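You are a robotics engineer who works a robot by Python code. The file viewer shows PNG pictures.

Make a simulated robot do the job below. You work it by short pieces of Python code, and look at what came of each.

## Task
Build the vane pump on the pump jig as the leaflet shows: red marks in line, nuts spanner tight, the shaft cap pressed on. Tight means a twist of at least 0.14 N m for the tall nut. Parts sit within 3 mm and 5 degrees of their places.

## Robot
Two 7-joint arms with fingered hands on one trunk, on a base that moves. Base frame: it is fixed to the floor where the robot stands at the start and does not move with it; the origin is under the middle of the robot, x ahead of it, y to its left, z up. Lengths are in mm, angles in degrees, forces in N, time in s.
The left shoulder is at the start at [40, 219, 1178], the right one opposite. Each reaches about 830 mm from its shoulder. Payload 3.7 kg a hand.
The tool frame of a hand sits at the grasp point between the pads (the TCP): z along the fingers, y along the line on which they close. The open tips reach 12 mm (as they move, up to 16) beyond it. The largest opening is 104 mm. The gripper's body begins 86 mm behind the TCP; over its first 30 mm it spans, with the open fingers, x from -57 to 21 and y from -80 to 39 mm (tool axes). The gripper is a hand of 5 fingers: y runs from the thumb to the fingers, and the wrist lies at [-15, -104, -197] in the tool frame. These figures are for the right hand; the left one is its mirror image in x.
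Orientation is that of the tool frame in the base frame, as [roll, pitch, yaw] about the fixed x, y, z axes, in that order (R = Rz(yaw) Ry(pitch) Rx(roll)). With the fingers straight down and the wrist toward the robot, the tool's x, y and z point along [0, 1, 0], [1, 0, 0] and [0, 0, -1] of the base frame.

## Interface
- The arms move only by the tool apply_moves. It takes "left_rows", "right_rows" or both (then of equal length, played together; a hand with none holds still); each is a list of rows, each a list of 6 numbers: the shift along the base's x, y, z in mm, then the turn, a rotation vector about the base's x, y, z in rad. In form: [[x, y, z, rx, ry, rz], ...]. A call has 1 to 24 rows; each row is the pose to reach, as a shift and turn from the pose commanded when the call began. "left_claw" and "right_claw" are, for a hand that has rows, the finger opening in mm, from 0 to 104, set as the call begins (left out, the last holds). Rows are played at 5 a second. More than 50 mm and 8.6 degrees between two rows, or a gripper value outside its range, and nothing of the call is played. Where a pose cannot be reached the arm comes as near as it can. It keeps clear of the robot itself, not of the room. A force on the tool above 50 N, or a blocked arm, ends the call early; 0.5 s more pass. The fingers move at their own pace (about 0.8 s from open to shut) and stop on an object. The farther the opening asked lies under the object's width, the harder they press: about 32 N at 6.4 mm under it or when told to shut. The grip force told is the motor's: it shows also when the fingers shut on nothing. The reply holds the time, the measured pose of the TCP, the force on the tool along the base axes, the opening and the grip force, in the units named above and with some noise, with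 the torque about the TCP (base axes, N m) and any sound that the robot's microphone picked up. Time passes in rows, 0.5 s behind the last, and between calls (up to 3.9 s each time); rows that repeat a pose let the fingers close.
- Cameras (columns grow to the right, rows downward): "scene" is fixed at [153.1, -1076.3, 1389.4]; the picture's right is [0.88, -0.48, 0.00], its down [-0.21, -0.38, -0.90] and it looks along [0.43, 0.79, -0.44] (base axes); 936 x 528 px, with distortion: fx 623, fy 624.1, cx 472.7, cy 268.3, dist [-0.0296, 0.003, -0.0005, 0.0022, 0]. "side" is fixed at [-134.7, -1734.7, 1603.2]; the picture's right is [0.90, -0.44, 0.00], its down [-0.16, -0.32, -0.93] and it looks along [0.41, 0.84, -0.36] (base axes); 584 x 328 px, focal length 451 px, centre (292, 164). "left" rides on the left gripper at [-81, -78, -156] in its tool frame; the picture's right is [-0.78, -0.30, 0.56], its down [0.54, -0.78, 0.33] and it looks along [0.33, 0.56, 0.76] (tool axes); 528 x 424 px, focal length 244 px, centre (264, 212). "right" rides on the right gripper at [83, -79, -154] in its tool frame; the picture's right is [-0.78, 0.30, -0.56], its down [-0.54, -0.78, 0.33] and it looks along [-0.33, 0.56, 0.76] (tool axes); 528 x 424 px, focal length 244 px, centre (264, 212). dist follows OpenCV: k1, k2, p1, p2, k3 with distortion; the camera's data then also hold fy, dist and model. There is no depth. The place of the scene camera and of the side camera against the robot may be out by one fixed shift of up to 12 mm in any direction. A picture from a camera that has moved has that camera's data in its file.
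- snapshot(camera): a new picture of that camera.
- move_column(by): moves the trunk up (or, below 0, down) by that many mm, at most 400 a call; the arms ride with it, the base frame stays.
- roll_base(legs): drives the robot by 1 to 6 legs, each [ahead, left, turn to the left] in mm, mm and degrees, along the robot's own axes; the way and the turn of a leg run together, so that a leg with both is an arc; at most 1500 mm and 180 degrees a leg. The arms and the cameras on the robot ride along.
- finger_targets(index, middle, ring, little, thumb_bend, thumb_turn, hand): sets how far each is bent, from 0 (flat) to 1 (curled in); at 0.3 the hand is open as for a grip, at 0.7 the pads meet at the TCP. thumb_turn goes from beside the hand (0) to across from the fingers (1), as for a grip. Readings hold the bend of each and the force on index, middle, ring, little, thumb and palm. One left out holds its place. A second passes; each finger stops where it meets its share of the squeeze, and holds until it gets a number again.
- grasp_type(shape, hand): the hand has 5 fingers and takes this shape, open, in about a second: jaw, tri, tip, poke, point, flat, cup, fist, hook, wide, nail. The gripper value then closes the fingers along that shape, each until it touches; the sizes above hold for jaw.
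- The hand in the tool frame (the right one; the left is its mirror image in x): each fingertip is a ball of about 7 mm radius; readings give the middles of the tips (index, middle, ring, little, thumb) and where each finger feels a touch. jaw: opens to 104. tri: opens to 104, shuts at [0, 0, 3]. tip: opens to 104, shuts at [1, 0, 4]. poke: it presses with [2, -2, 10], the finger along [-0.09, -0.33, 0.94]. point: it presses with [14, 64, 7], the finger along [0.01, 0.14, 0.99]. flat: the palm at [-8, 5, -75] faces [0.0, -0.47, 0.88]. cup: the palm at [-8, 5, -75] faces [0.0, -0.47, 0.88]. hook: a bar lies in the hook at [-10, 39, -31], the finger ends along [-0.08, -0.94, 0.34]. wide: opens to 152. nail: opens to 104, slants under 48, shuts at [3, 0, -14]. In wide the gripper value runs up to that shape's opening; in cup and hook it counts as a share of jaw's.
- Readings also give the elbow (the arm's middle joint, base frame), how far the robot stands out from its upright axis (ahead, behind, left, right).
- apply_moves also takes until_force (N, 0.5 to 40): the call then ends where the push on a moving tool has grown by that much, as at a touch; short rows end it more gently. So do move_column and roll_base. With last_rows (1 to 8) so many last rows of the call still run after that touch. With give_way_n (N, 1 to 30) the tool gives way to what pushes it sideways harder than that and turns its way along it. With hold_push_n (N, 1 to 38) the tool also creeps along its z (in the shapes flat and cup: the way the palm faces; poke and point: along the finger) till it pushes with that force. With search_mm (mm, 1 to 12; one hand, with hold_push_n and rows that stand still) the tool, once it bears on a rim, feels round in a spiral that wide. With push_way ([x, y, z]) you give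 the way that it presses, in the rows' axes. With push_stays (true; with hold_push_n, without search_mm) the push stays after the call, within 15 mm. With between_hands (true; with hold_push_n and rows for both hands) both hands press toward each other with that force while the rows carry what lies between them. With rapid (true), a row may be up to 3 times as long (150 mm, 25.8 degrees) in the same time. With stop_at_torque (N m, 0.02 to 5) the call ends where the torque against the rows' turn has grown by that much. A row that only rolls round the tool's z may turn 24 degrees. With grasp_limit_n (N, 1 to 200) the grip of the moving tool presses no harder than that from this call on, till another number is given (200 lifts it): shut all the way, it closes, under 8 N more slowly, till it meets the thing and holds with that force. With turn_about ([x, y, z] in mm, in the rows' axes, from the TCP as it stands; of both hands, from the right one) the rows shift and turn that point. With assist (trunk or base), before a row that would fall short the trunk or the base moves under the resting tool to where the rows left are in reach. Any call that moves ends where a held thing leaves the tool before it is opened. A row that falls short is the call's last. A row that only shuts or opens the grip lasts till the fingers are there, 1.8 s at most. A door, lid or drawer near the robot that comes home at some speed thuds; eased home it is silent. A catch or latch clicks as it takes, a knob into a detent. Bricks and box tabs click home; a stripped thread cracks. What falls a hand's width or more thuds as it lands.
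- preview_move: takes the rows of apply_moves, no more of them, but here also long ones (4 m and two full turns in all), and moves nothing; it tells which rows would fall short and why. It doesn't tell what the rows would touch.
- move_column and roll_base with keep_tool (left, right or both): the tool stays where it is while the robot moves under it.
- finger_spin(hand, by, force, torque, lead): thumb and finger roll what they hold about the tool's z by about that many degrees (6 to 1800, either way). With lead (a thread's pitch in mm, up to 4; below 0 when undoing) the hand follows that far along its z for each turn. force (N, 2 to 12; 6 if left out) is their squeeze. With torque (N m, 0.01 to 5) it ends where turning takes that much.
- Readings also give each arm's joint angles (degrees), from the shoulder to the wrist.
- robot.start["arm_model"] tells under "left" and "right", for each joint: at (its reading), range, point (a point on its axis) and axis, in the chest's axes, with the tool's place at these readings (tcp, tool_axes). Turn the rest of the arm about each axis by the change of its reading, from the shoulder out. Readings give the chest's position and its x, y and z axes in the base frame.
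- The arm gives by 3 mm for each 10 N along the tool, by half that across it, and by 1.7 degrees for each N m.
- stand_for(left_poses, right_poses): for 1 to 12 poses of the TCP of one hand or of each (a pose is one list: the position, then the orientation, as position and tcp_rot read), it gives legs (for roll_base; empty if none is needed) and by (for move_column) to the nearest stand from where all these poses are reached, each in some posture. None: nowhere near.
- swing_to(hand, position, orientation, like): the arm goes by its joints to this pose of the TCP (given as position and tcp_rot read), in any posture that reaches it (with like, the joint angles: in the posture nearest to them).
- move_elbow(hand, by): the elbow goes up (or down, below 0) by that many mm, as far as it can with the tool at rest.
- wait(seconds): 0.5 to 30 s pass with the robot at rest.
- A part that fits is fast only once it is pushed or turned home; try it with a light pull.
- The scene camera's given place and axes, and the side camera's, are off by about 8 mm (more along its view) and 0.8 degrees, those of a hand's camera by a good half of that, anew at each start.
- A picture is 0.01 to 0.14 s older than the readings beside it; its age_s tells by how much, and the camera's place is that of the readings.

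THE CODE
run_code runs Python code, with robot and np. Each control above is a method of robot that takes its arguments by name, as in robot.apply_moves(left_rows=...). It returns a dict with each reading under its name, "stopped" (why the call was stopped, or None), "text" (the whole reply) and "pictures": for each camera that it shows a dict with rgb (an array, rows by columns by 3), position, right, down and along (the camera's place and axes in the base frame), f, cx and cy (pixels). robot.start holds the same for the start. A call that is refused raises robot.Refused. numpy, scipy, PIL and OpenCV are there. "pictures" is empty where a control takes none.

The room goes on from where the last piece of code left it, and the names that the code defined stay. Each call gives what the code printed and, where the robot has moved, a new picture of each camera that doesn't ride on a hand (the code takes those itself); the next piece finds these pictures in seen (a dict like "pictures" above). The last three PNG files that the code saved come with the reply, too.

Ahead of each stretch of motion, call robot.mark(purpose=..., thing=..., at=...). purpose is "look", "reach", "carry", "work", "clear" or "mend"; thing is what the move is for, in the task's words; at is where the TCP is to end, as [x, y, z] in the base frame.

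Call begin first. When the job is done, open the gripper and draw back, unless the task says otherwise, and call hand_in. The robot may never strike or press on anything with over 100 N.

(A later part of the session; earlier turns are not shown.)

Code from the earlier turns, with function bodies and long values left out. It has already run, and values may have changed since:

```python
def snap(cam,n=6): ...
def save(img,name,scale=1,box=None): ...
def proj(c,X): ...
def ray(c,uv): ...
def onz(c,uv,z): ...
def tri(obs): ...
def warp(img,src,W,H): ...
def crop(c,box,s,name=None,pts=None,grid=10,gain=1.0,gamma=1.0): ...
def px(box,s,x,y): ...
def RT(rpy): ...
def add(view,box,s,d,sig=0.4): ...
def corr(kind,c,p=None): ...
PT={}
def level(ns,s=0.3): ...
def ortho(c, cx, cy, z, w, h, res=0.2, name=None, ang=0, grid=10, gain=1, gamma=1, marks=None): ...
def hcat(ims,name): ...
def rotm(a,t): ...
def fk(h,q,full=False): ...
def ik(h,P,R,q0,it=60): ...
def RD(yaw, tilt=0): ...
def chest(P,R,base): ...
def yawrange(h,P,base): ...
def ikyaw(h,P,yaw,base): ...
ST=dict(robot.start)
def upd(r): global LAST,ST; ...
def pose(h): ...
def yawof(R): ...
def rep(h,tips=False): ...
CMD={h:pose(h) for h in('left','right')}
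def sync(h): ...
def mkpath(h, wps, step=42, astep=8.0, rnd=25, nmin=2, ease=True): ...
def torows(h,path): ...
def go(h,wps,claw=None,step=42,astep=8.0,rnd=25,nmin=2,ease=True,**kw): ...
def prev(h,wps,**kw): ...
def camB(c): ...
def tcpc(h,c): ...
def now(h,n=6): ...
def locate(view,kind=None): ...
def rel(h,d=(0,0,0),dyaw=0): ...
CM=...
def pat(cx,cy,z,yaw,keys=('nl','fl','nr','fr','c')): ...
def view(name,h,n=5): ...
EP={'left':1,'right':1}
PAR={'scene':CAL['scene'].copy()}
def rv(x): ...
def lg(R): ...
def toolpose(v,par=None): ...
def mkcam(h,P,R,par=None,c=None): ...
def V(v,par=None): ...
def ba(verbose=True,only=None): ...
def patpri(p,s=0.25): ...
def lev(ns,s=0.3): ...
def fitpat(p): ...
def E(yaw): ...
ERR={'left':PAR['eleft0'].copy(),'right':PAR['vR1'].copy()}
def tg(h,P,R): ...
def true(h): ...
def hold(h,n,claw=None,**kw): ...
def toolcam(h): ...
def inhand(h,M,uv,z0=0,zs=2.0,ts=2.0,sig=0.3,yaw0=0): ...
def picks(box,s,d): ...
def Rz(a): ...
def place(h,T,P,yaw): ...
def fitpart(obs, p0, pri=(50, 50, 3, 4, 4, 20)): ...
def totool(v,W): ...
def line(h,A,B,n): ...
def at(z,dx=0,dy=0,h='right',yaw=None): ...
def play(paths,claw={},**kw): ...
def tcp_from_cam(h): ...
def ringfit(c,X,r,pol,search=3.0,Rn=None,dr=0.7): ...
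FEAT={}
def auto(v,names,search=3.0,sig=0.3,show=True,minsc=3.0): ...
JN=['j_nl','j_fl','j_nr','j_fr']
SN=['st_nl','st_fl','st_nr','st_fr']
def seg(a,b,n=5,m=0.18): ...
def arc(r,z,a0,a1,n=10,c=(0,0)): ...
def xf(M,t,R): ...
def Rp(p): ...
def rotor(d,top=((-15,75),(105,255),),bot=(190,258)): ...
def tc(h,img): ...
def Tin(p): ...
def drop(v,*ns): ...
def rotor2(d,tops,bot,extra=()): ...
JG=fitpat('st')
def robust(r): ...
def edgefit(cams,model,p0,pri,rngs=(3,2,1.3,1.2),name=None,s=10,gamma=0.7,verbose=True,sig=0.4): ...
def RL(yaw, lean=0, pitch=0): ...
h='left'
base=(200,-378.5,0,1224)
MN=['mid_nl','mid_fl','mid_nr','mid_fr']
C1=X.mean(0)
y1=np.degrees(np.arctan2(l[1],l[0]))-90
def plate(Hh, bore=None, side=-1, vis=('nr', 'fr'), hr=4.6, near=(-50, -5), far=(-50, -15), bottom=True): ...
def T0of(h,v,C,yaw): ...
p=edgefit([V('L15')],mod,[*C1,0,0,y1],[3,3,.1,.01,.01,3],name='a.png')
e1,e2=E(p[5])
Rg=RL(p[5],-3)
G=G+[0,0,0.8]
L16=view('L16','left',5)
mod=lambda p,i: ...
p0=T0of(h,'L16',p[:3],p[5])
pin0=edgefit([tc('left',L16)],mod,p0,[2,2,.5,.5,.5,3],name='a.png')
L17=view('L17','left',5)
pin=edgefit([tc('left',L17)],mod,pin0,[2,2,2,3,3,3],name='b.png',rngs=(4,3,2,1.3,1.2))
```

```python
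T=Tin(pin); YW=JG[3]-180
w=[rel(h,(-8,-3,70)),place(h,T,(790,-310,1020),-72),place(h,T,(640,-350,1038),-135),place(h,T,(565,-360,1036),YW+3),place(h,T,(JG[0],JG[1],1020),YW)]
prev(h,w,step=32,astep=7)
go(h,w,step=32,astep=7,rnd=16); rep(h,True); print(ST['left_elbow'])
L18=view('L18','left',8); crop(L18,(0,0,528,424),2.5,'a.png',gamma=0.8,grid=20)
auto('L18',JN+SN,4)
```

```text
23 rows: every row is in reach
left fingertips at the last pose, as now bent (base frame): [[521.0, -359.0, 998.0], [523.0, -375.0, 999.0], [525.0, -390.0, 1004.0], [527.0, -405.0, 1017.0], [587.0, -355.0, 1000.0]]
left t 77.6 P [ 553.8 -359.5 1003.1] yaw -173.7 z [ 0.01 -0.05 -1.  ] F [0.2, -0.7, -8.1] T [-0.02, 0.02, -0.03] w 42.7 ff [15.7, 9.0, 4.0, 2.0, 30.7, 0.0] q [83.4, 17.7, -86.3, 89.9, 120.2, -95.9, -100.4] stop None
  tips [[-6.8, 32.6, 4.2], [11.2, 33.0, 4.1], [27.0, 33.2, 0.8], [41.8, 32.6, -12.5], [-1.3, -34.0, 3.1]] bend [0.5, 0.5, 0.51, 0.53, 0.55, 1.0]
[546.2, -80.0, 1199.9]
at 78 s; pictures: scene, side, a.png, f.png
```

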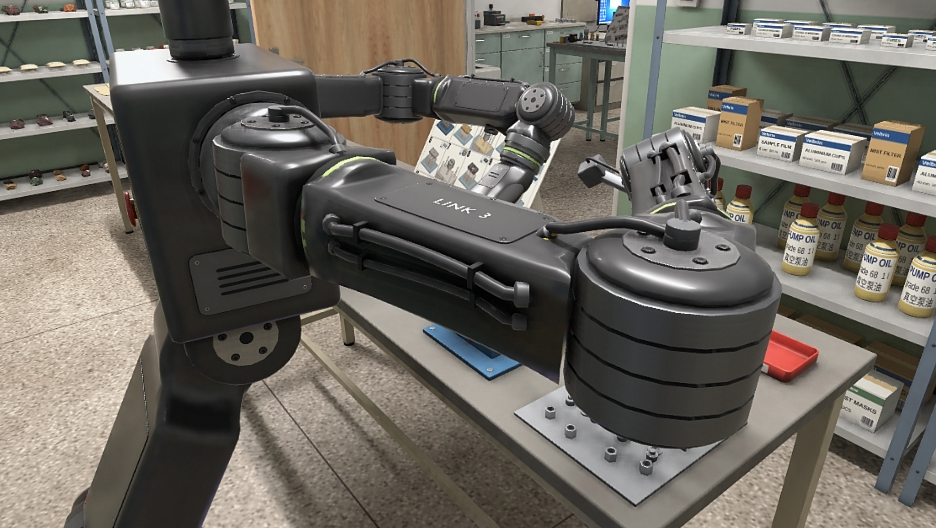

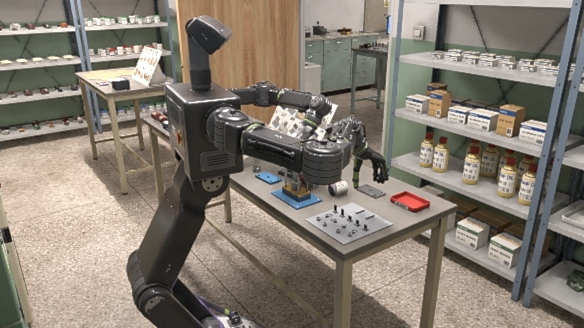

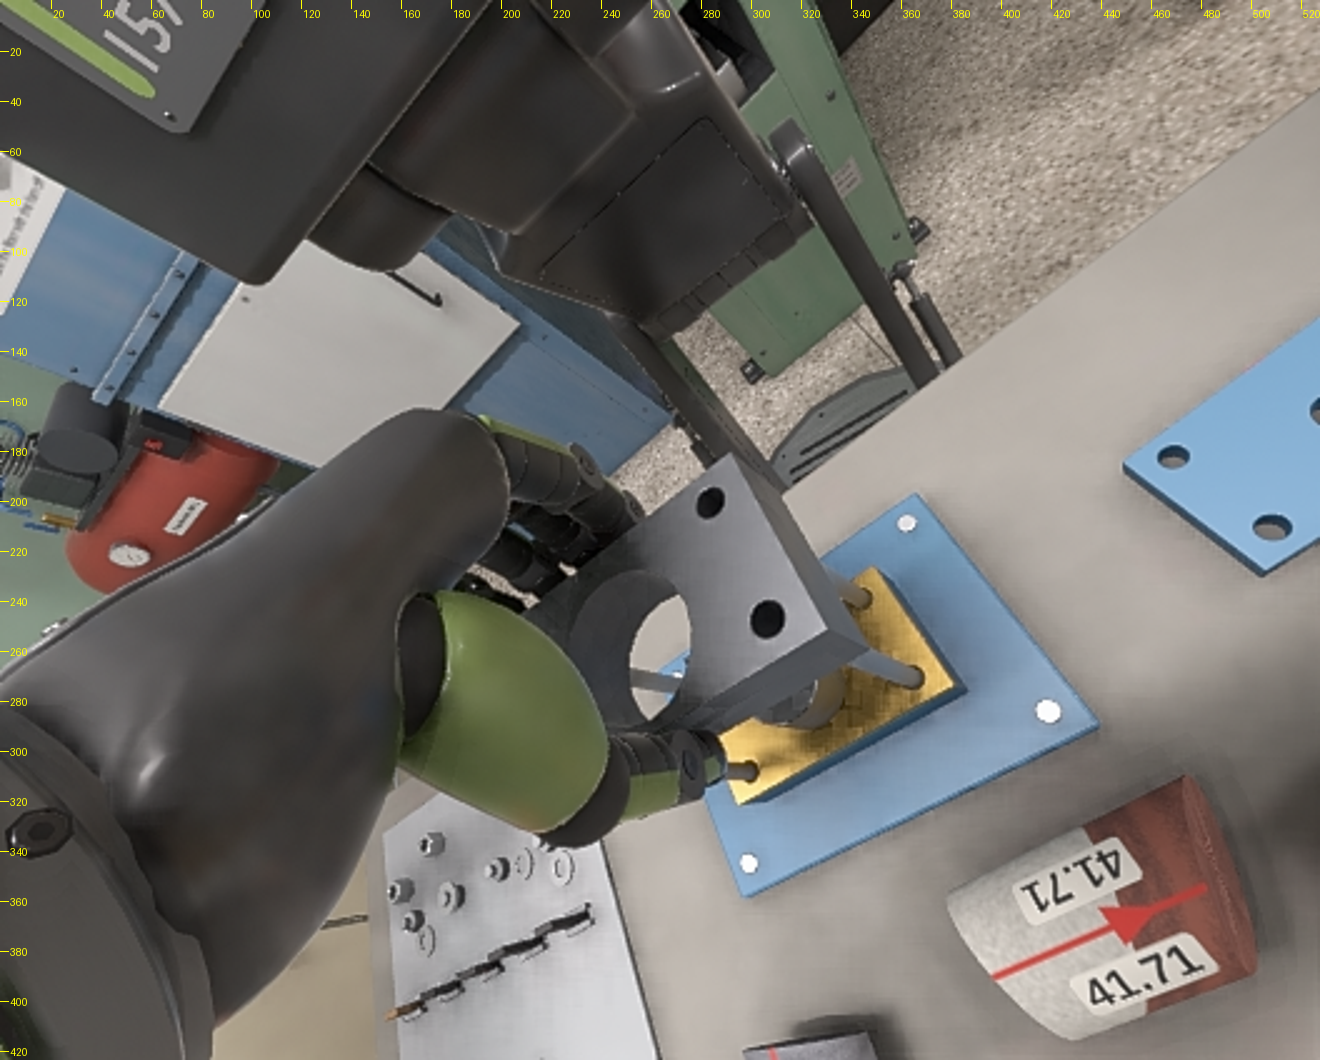

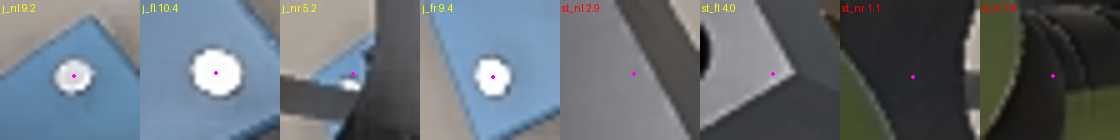

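```python
drop('L18','j_nr','st_fl')
for k in('w1','w2','w3','w4'): FEAT[k]=(9.0,0)
for k in('nut1','nut2','nut3','nut4'): FEAT[k]=(3.6,-1)
auto('L18',['j_nl','j_fl','j_fr','w1','w2','w3','nut2','nut3'],3,minsc=3.5)
ba(only=['L18']); JG=fitpat('st'); print(JG)
pin=edgefit([tc('left',L18)],mod,pin,[2,2,.7,3,3,3],name='b.png',rngs=(3,2,1.3,1.2))
ERR[h]=PAR['vL18'].copy(); T=Tin(pin); YW=JG[3]-180
A=at(1020,h=h,yaw=YW); print(A[0]-CMD[h][0],lg(A[1]@CMD[h][1].T))
```

```text
cost 240.4
  scene [-0.42  8.3   1.59  0.32 -0.32  0.42]
  mleft [-1.64  2.45  4.09 -0.36 -0.17 -0.14]
  mright [-7.7   2.49 -2.89  0.2  -0.1   0.2 ]
  eleft0 [-0.61  1.06  0.94 -0.17  0.03 -0.11]
  eright1 [-1.58  0.16  1.45 -0.08 -0.07 -0.09]
  eright0 [-0.94 -0.49  0.75 -0.01 -0.03 -0.03]
  eleft1 [-1.72 -0.69  0.4  -0.18  0.32  0.23]
  eleft50 [-0.7   1.33 -0.36 -0.05  0.15 -0.12]
  eleft2 [-0.88 -0.13 -0.25  0.18  0.14  0.28]
  eleft3 [-0.21 -0.4   0.31 -0.15  0.07  0.17]
  vL18 [-0.42 -0.14  0.3  -0.26  0.12  0.23]
   S0 rms 0.24 {'r1': [-1.0, 0.0]}
   R0 rms 0.28 {'mat_nl': [-0.9, 0.4]}
   R2 rms 0.31 {'T2': [-1.0, 0.1]}
   L18 rms 0.52 {'w1': [-0.5, 1.8]}
[ 554.78 -359.8   979.67    9.18]
edgefit [ -0.44  -0.36 -16.15  -2.4    0.01   1.58] 
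   sd [0.09 0.17 0.29 0.19 0.22 0.14] rms px 0.22
[ 0.21 -0.68  0.19] [0.6  0.37 1.28]
at 78 s; pictures: f.png, b.png
```

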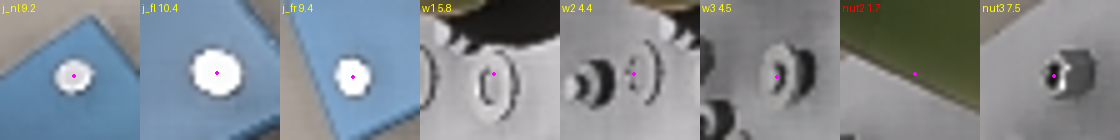

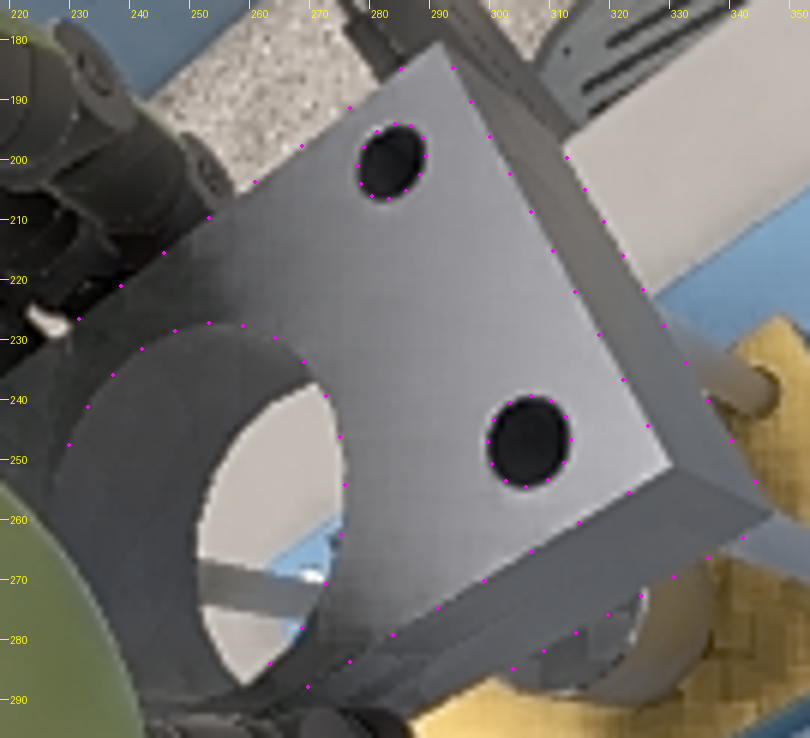

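```python
drop('L18','w1','w2','w3'); ba(False); JG=fitpat('st'); ERR[h]=PAR['vL18'].copy(); YW=JG[3]-180; print(JG,ERR[h])
a=lambda z:at(z,h=h,yaw=YW)
p=line(h,CMD[h],a(1015),2)+line(h,a(1015),a(1003),6)+line(h,a(1003),a(922),14)
play({h:p},until_force=6); rep(h,True); print(CMD[h][0],p[-1][0])
L19=view('L19','left',5); crop(L19,(150,120,440,400),4,'b.png',gamma=0.8)
```

```text
[ 554.76 -359.83  979.69    9.18] [-0.43 -0.11  0.29 -0.28  0.12  0.23]
ENDED EARLY stopped in row 22 (left hand): the force on the tool changed by as much as was asked; the commanded pose now lies on the row's line, as far along as the tool got
left t 83.1 P [ 553.4 -360.9  910.3] yaw -172.8 z [ 0.01 -0.03 -1.  ] F [-2.7, -0.6, -7.7] T [0.12, -0.12, -0.06] w 42.7 ff [16.1, 9.0, 4.1, 5.6, 32.2, 0.0] q [74.4, 16.0, -91.0, 84.9, 111.5, -90.8, -105.6] stop stopped in row 22 (left hand): the force on the tool changed by as much as was asked; the commanded pose now lies on the row's line, as far along as the tool got
  tips [[-6.1, 33.9, 4.2], [11.2, 33.0, 4.1], [27.4, 32.5, 0.9], [42.8, 31.2, -13.4], [0.5, -35.0, 3.1]] bend [0.5, 0.5, 0.51, 0.54, 0.55, 1.0]
[ 554.99 -360.87  910.04] [ 554.99 -360.87  905.6 ]
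at 83 s; pictures: scene, side, b.png
```

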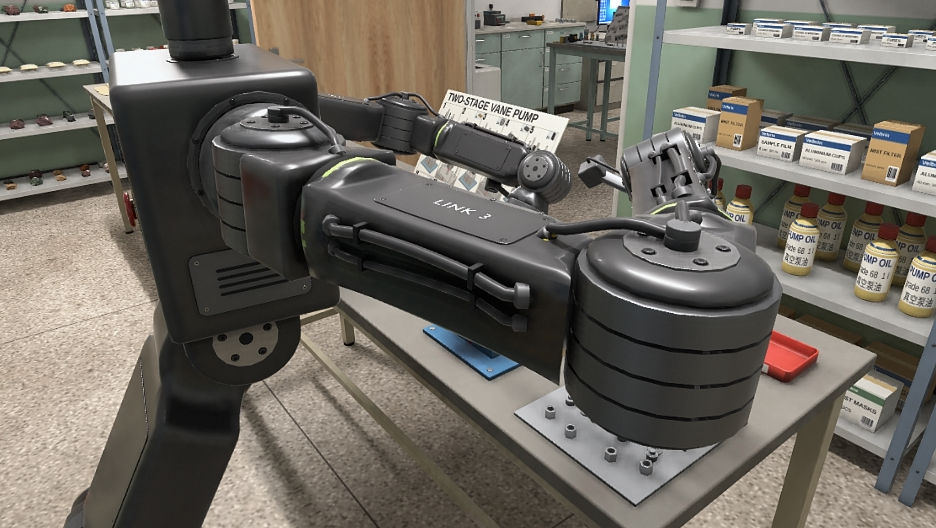

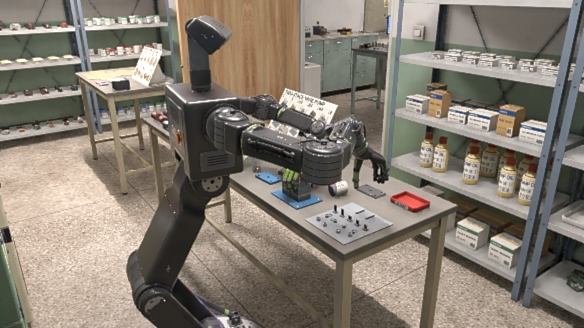

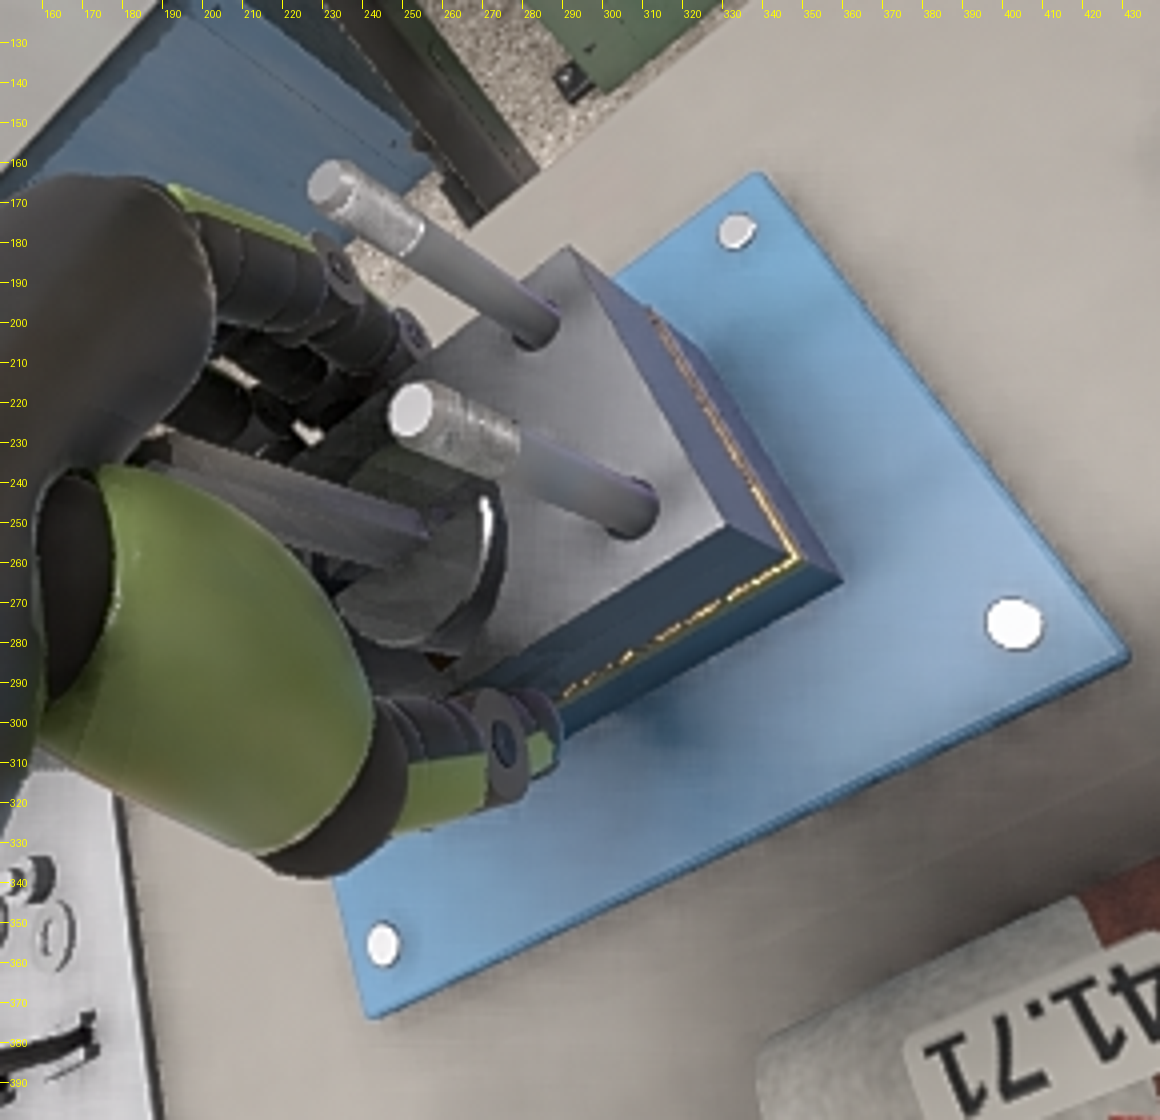

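```python
robot.mark(purpose='clear',thing='thick stator',at=[530,-110,1000])
ERR[h]=PAR['eleft1'].copy()*0.5
w=[rel(h,(0,0,108)),tg(h,(550,-260,1030),-125),tg(h,(530,-110,1000),-54)]
prev(h,w)
pth=[CMD[h]]*3+mkpath(h,w,rnd=16)
play({h:pth},{h:72}); rep(h)
robot.mark(purpose='reach',thing='vane',at=[619,-537,893])
upd(robot.grasp_type(shape='tip',hand='right')); rep('right',True)
L20=view('L20','left',8); crop(L20,(0,0,528,424),2.5,'a.png',gamma=0.8,grid=20)
S2=snap('scene'); D2=snap('side'); crop(D2,(320,100,420,210),8,'b.png',gamma=0.6)
```

```text
19 rows: every row is in reach
left fingertips at the last pose, as now bent (base frame): [[545.0, -140.0, 995.0], [559.0, -130.0, 995.0], [572.0, -119.0, 999.0], [582.0, -110.0, 1012.0], [510.0, -82.0, 996.0]]
left t 89.3 P [ 530.7 -109.8  999.1] yaw -54.2 z [ 0.01 -0.   -1.  ] F [-0.9, -0.3, -0.1] T [0.01, 0.01, 0.01] w 70.9 ff [0.0, 0.1, 0.0, 0.0, 0.1, 0.0] q [73.2, 92.0, -81.8, 132.8, 95.0, -47.0, -17.8] stop None
right t 90.2 P [ 659.8 -649.5 1019.5] yaw 8.7 z [-0. -0. -1.] F [-0.7, 1.0, 0.8] T [0.0, -0.02, 0.02] w 97.9 ff [0.0, 0.0, 0.1, 0.0, 0.0, 0.0] q [86.0, 72.3, -88.5, 122.0, 61.1, -61.9, 48.1] stop None
  tips [[-0.3, 57.9, 2.0], [-7.7, -3.8, -43.0], [-26.1, -6.2, -52.1], [-37.0, -9.0, -57.2], [-0.7, -58.4, 1.0]] bend [0.3, 0.91, 0.93, 0.93, 0.34, 0.98]
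at 90 s; pictures: scene, side, a.png, b.png
```

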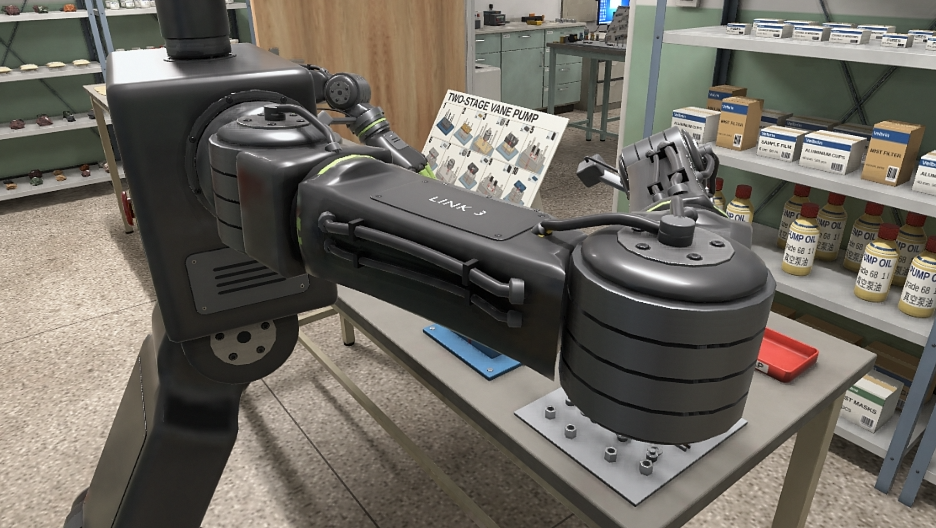

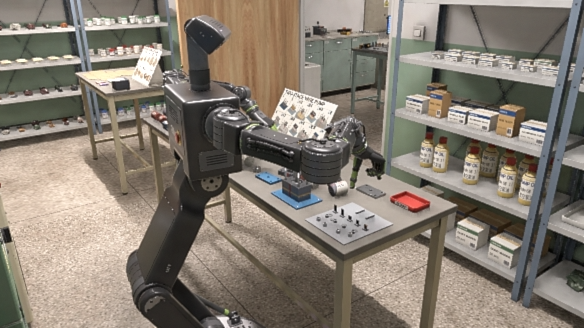

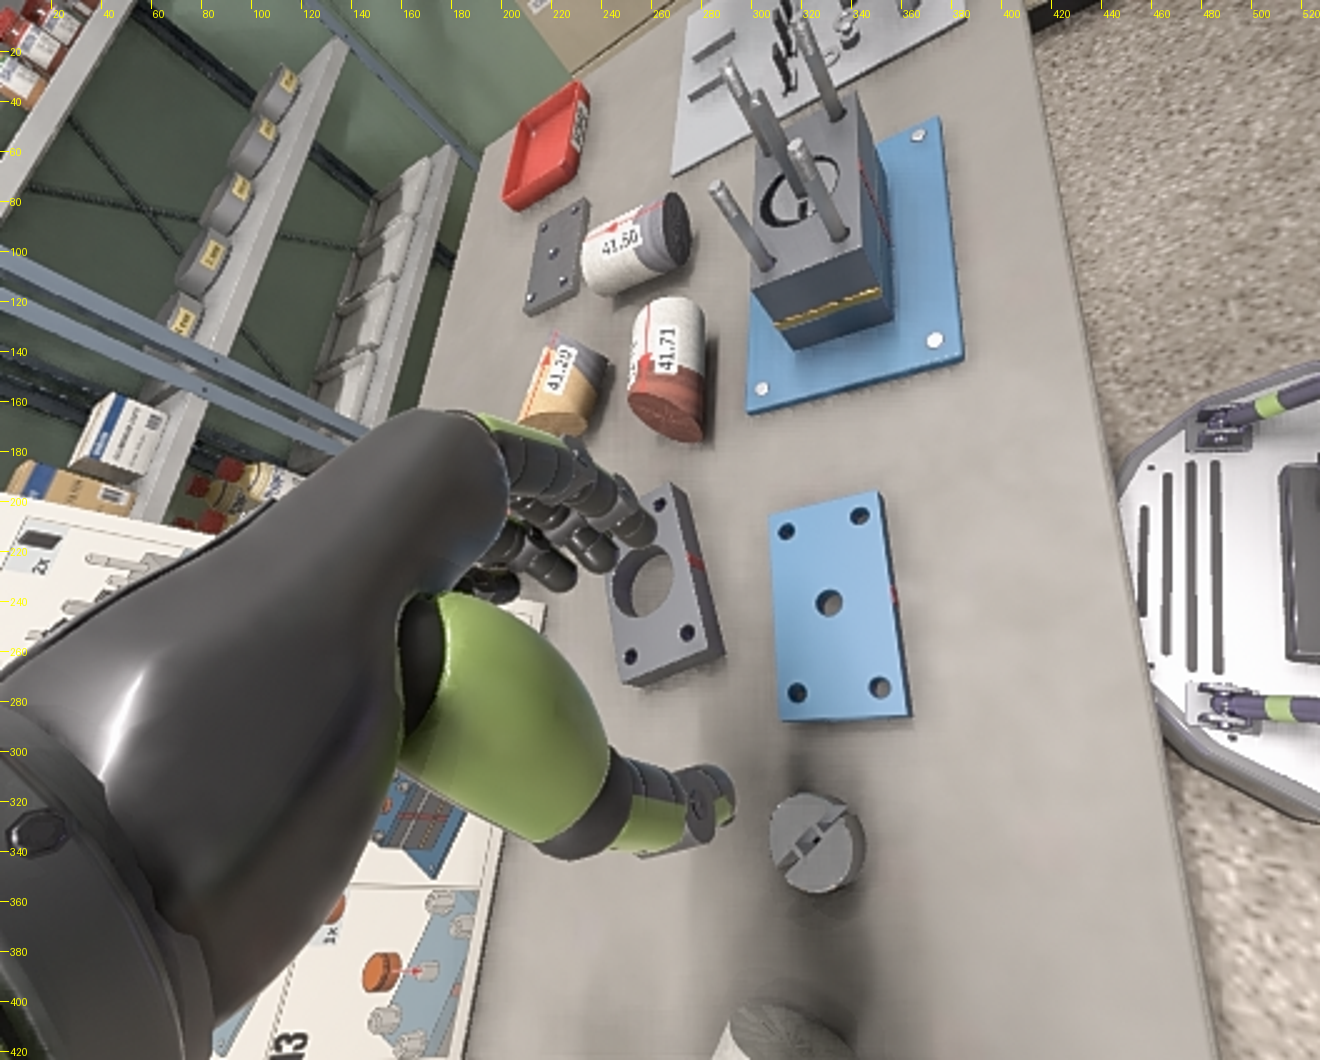

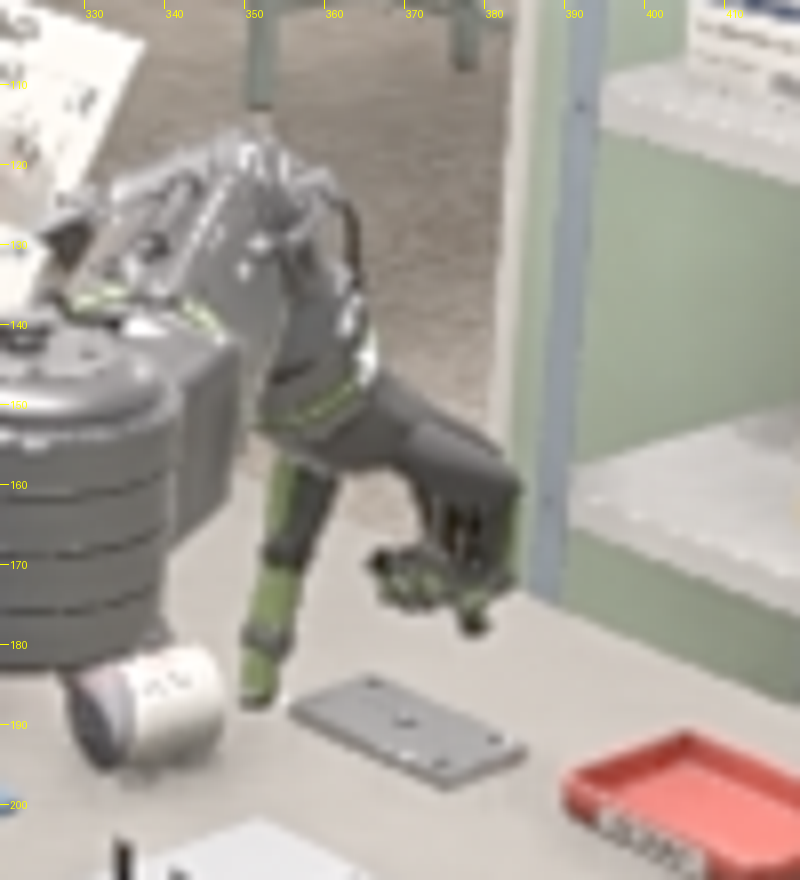

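```python
h='right'; ERR[h]=PAR['eright1'].copy(); print([(k,PT[k]) for k in('v1','v2','v3','v5')])
V1=PT['v1']
w=[tg(h,V1+[8,-25,75],9.3),tg(h,V1+[0,0,36],9.3)]
go(h,w,claw=22,step=36,rnd=15); rep(h,True); print(ST['right_elbow'])
R8=view('R8','right',8); crop(R8,(130,150,400,424),4.5,'a.png',gamma=0.7)
L21=view('L21','left',5); crop(L21,(250,0,420,130),7,'b.png',gamma=0.7)
```

```text
[('v1', array([ 618.89, -536.91,  895.21])), ('v2', array([ 624.88, -573.66,  894.72])), ('v3', array([ 630.88, -610.71,  884.11])), ('v5', array([ 642.78, -684.25,  884.84]))]
right t 92.5 P [ 620.4 -537.3  930.3] yaw 8.7 z [-0. -0. -1.] F [-0.8, -0.8, -0.6] T [-0.01, 0.0, 0.0] w 22.5 ff [0.0, 0.0, 0.0, 0.0, 0.0, 0.0] q [73.1, 55.2, -94.4, 128.8, 34.8, -69.8, 75.8] stop None
  tips [[-0.1, 18.0, 4.4], [-8.0, -4.0, -47.0], [-25.0, -6.4, -54.9], [-36.9, -8.0, -61.1], [-0.3, -19.0, 3.5]] bend [0.61, 0.93, 0.95, 0.96, 0.62, 1.0]
[424.7, -843.4, 1173.5]
at 93 s; pictures: scene, side, a.png, b.png
```

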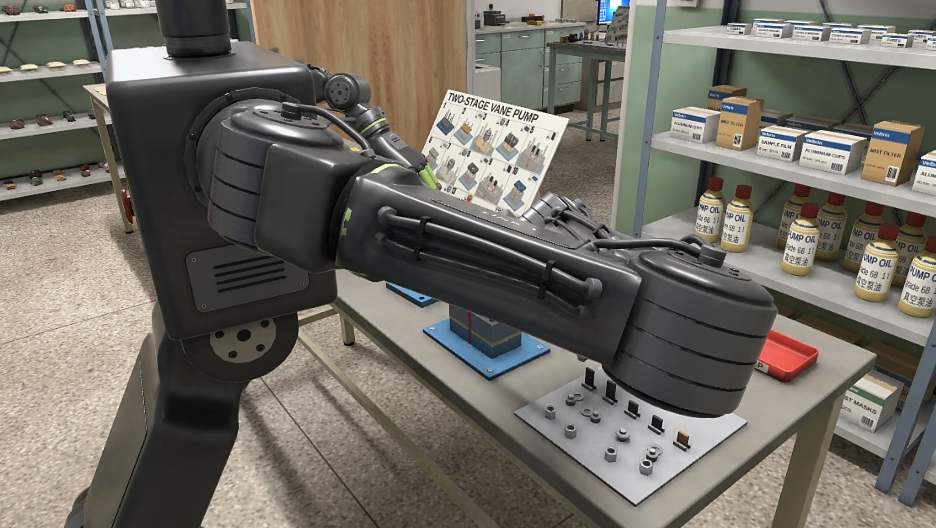

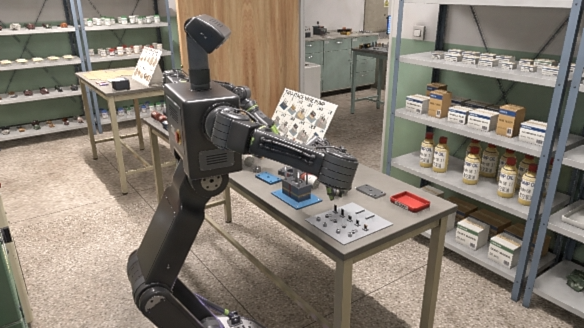

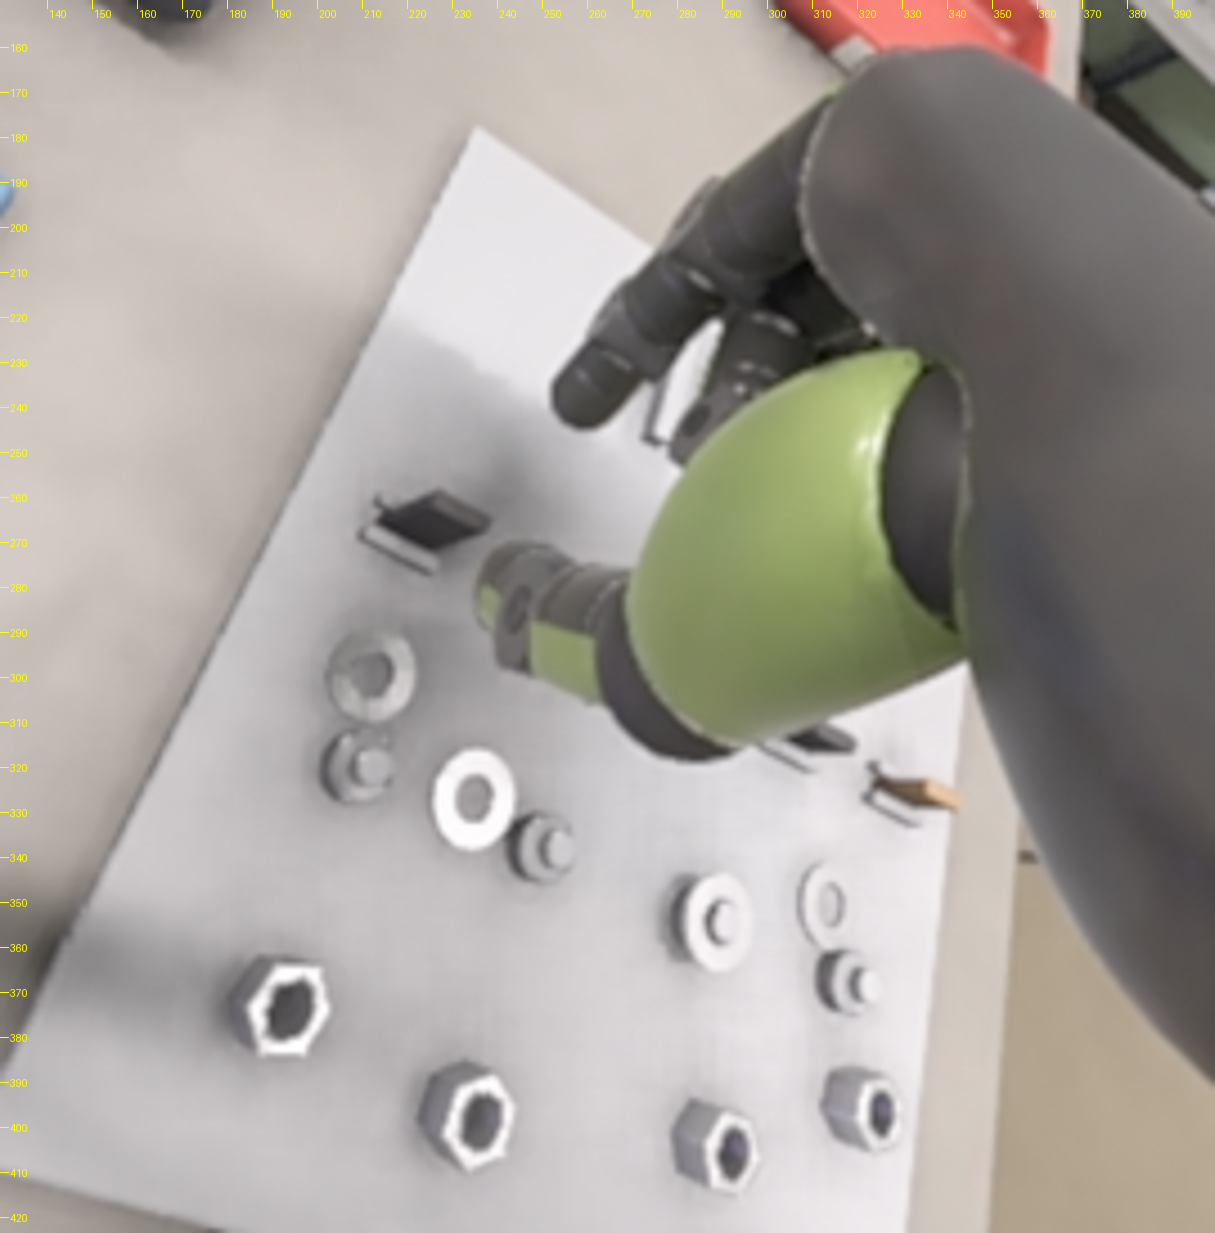

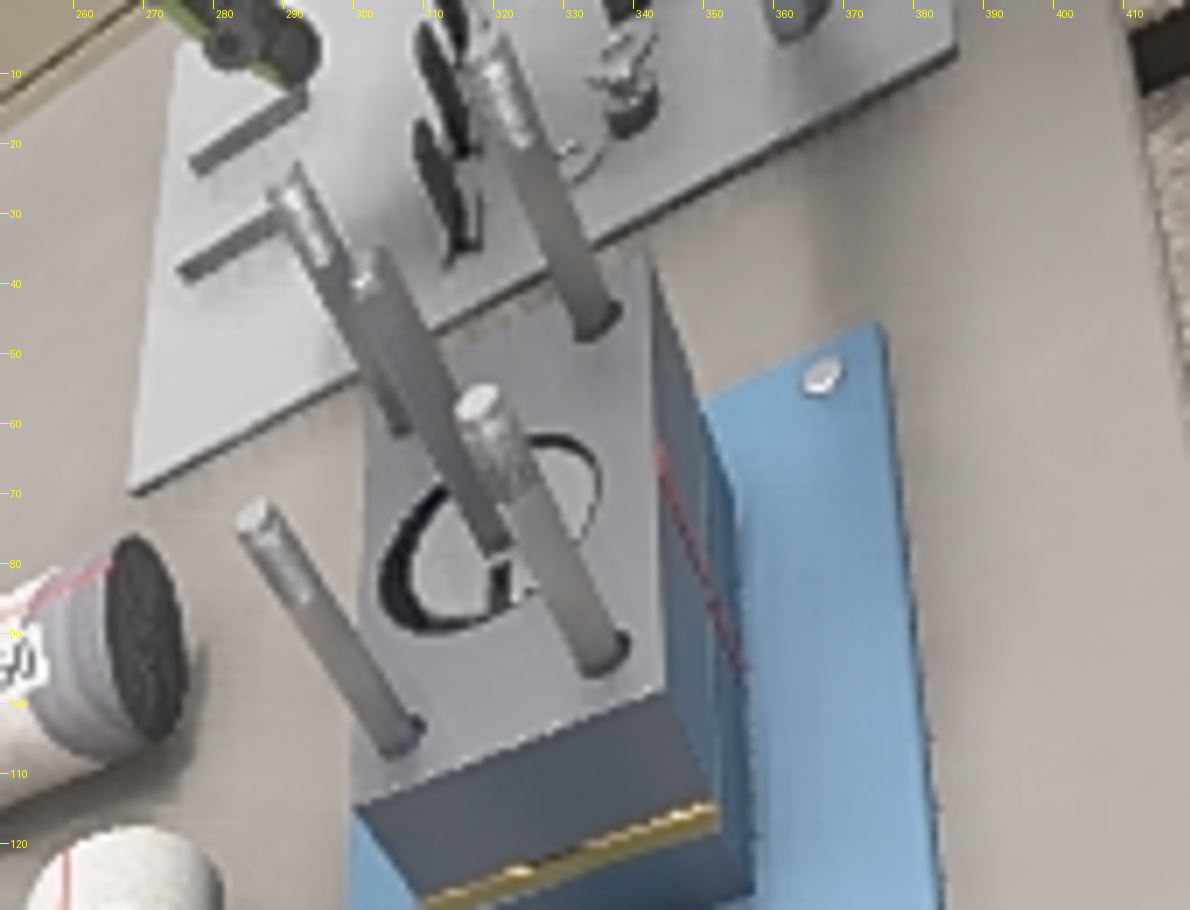

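```python
NN=['nut1','nut2','nut3','nut4']; WN=['w1','w2','w3','w4']
auto('R8',NN+['w2','w3'],3,minsc=4); add('R8',(130,150),4.5,dict(w1=(372,674),p1=(372,768),p2=(556,850),p4=(865,985),mat_fl=(476,126),v1=(458,510),v5=(940,794),T0=(585,398)),0.5)
ba(only=['R8'])
def vane(Hh,W=13,Th=3.6,sides=('nl','nr','fl'),hgt=(0.1,0.75)):
    w=W/2;t=Th/2; cs=dict(nl=(-t,w),nr=(-t,-w),fl=(t,w),fr=(t,-w))
    L=[seg((t,w,0),(t,-w,0),6),seg((-t,w,0),(-t,-w,0),6),seg((t,w,0),(-t,w,0),2,.35),seg((t,-w,0),(-t,-w,0),2,.35)]
    for k in sides: L.append(seg((*cs[k],-Hh*hgt[0]),(*cs[k],-Hh*hgt[1]),6,0))
    return np.vstack(L)
SIDES=[('nr','fl'),('nr','fr'),('nl','fr'),('nl','fr')]
cams=[V('R8'),V('R1'),V('S0'),V('L6')]
SIDES=[('nr','fl'),('nl','nr'),('nl','fr'),('nl','fr')]
p=edgefit(cams,lambda p,i:xf(vane(30,p[6],p[7],SIDES[i]),p[:3],Rp(p)),[*PT['v1'],0,0,9.2,13,3.6],[2,2,2,2,2,3,2,1],name='a.png',rngs=(2,1.3,1.2,1.2))
e1,e2=E(JG[3]); JC=np.array([JG[0],JG[1],0])
for sl,lean in((1,20),(-1,14)):
    Rg=RL(JG[3],lean); S=JC+sl*14.4*e2
    prev(h,[tg(h,V1+[0,0,-1],Rg),tg(h,V1+[0,0,60],Rg),tg(h,S+[10,-60,1020],Rg),tg(h,S+[0,0,1015],Rg),tg(h,S+[0,0,940],Rg)])
    for z in(1015,960): print(ik('right',*chest(S+[0,0,z],Rg,base),ST['right_joint angles'],100))
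```

```text
cost 239.5
  scene [-0.94  8.41  1.69  0.33 -0.29  0.43]
  mleft [-1.7   2.44  4.06 -0.34 -0.17 -0.12]
  mright [-7.55  2.67 -2.83  0.17 -0.07  0.23]
  eleft0 [-0.49  1.05  0.94 -0.17  0.03 -0.11]
  eright1 [-1.59  0.2   1.45 -0.09 -0.07 -0.09]
  eright0 [-1.08 -0.37  0.86 -0.01 -0.03 -0.01]
  eleft1 [-1.76 -0.68  0.41 -0.19  0.33  0.23]
  eleft50 [-0.58  1.31 -0.32 -0.05  0.15 -0.12]
  eleft2 [-0.8  -0.3  -0.22  0.17  0.14  0.28]
  eleft3 [-0.17 -0.46  0.38 -0.17  0.08  0.17]
  vR8 [-0.63 -0.74  0.48 -0.15  0.09 -0.67]
  eright2 [-0.63 -0.74  0.48 -0.15  0.09 -0.67]
   S0 rms 0.25 {'r1': [-1.0, 0.0]}
   R2 rms 0.32 {'T2': [-1.0, 0.2]}
   R8 rms 0.31 {}
edgefit [ 619.2  -536.97  893.54    0.35   -0.75   10.8    13.42    3.31] 
   sd [0.08 0.09 0.21 0.44 0.49 0.77 0.14 0.11] rms px 0.30
13 rows: every row is in reach
right fingertips at the last pose, as now bent (base frame): [[570.0, -345.0, 936.0], [547.0, -339.0, 986.0], [546.0, -352.0, 1000.0], [546.0, -361.0, 1009.0], [534.0, -351.0, 937.0]]
(array([ 112.92,   -4.1 , -109.52,  117.68,   71.92,  -90.74,  106.46]), np.float64(2.9178061040383345e-13), np.float64(18.89549027028098))
(array([ 101.49,   -4.82, -112.76,  116.  ,   61.68,  -94.35,  108.28]), np.float64(1.0265582086290865e-13), np.float64(18.17828135601849))
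11 rows: every row is in reach
right fingertips at the last pose, as now bent (base frame): [[575.0, -373.0, 936.0], [552.0, -372.0, 987.0], [552.0, -387.0, 999.0], [552.0, -396.0, 1007.0], [538.0, -379.0, 937.0]]
(array([ 110.39,    6.23, -108.74,  125.15,   65.98,  -89.03,  107.39]), np.float64(2.1616808288177095e-13), np.float64(18.846892512294517))
(array([  98.68,    5.83, -111.45,  123.54,   54.85,  -92.87,  108.41]), np.float64(1.7918953016182353e-13), np.float64(20.45741858486265))
at 93 s; pictures: scene, side, f.png, a.png
```

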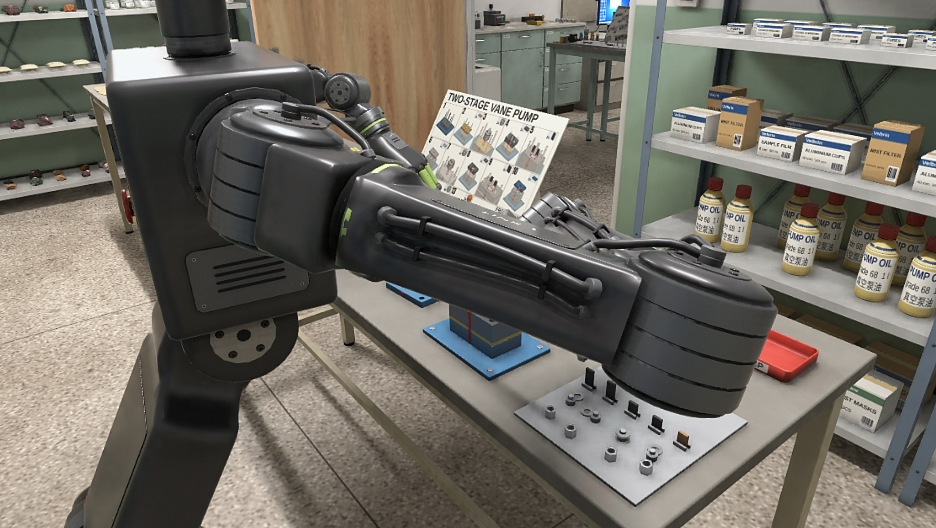

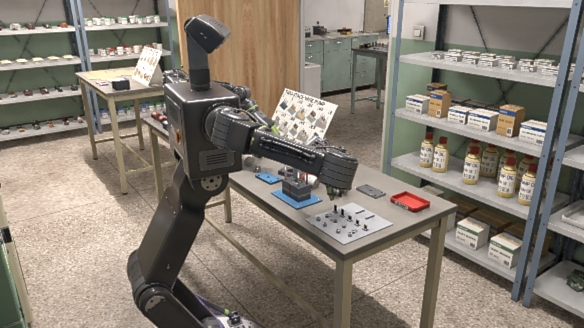

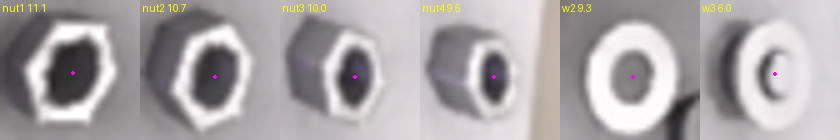

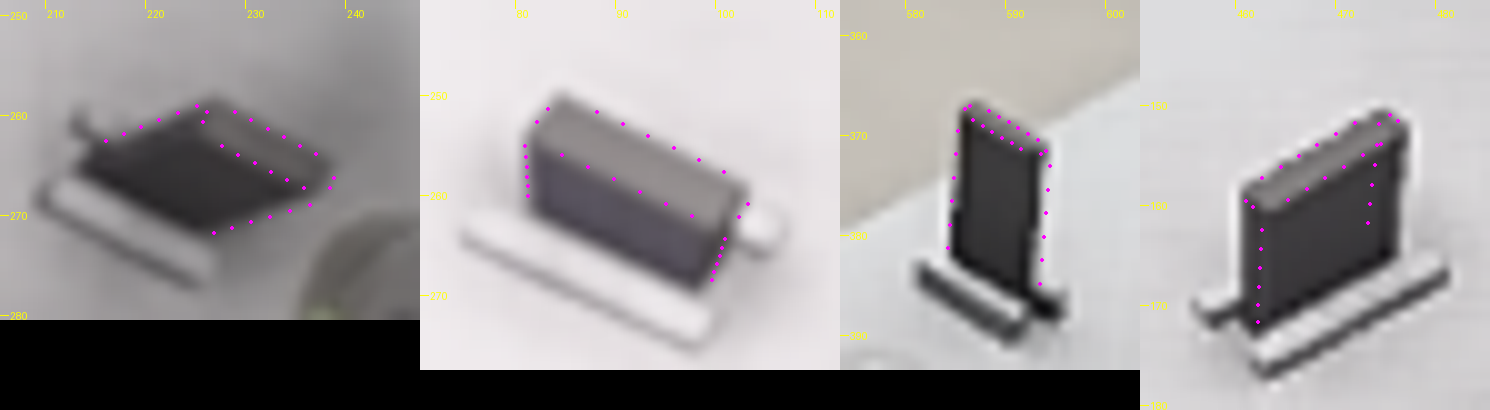

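```python
SIDES=[('nr','fl'),('nl','nr'),('nl','fr'),('fl','nr')]
p=edgefit(cams,lambda p,i:xf(vane(30,p[6],p[7],SIDES[i]),p[:3],Rp(p)),p,[2,2,2,2,2,3,2,1],rngs=(1.5,1.2,1.2))
V1=p[:3].copy(); ERR[h]=PAR['vR8'].copy()
def pinch(h,pt,R,off=(0,0,4.0)): return tg(h,np.array(pt,float)-R@np.array(off),R)
Rg=RL(9.8,20); GP=V1+[0,0,-5.2]
go(h,[pinch(h,GP+[0,0,18],Rg),pinch(h,GP,Rg)],claw=18,step=16,astep=7,rnd=7); rep(h,True)
R9=view('R9','right',6)
c=mkcam(h,*true(h)); a=crop(R9,(190,210,300,310),8,gamma=.7,pts=proj(c,xf(vane(30,13.2,3.3,('nl','nr','fl')),V1,Rz(9.8))[:,:3])); a.save('a.png')
```

```text
edgefit [ 619.1  -537.07  893.96    0.31   -0.52   11.31   13.16    3.36] 
   sd [0.08 0.09 0.22 0.4  0.43 0.73 0.12 0.1 ] rms px 0.30
right t 94.1 P [ 618.5 -536.3  892.7] yaw 9.8 z [ 0.06 -0.34 -0.94] F [0.2, -0.2, -0.8] T [-0.02, -0.01, 0.0] w 17.3 ff [0.1, 0.0, 0.0, 0.0, 0.0, 0.0] q [72.5, 40.8, -102.7, 124.9, 24.5, -89.4, 76.2] stop None
  tips [[-0.4, 15.9, 3.3], [-8.4, -4.3, -46.8], [-25.0, -6.4, -54.9], [-35.6, -8.2, -62.0], [-0.1, -17.3, 3.2]] bend [0.63, 0.93, 0.95, 0.96, 0.63, 1.0]
at 94 s; pictures: scene, side, a.png
```

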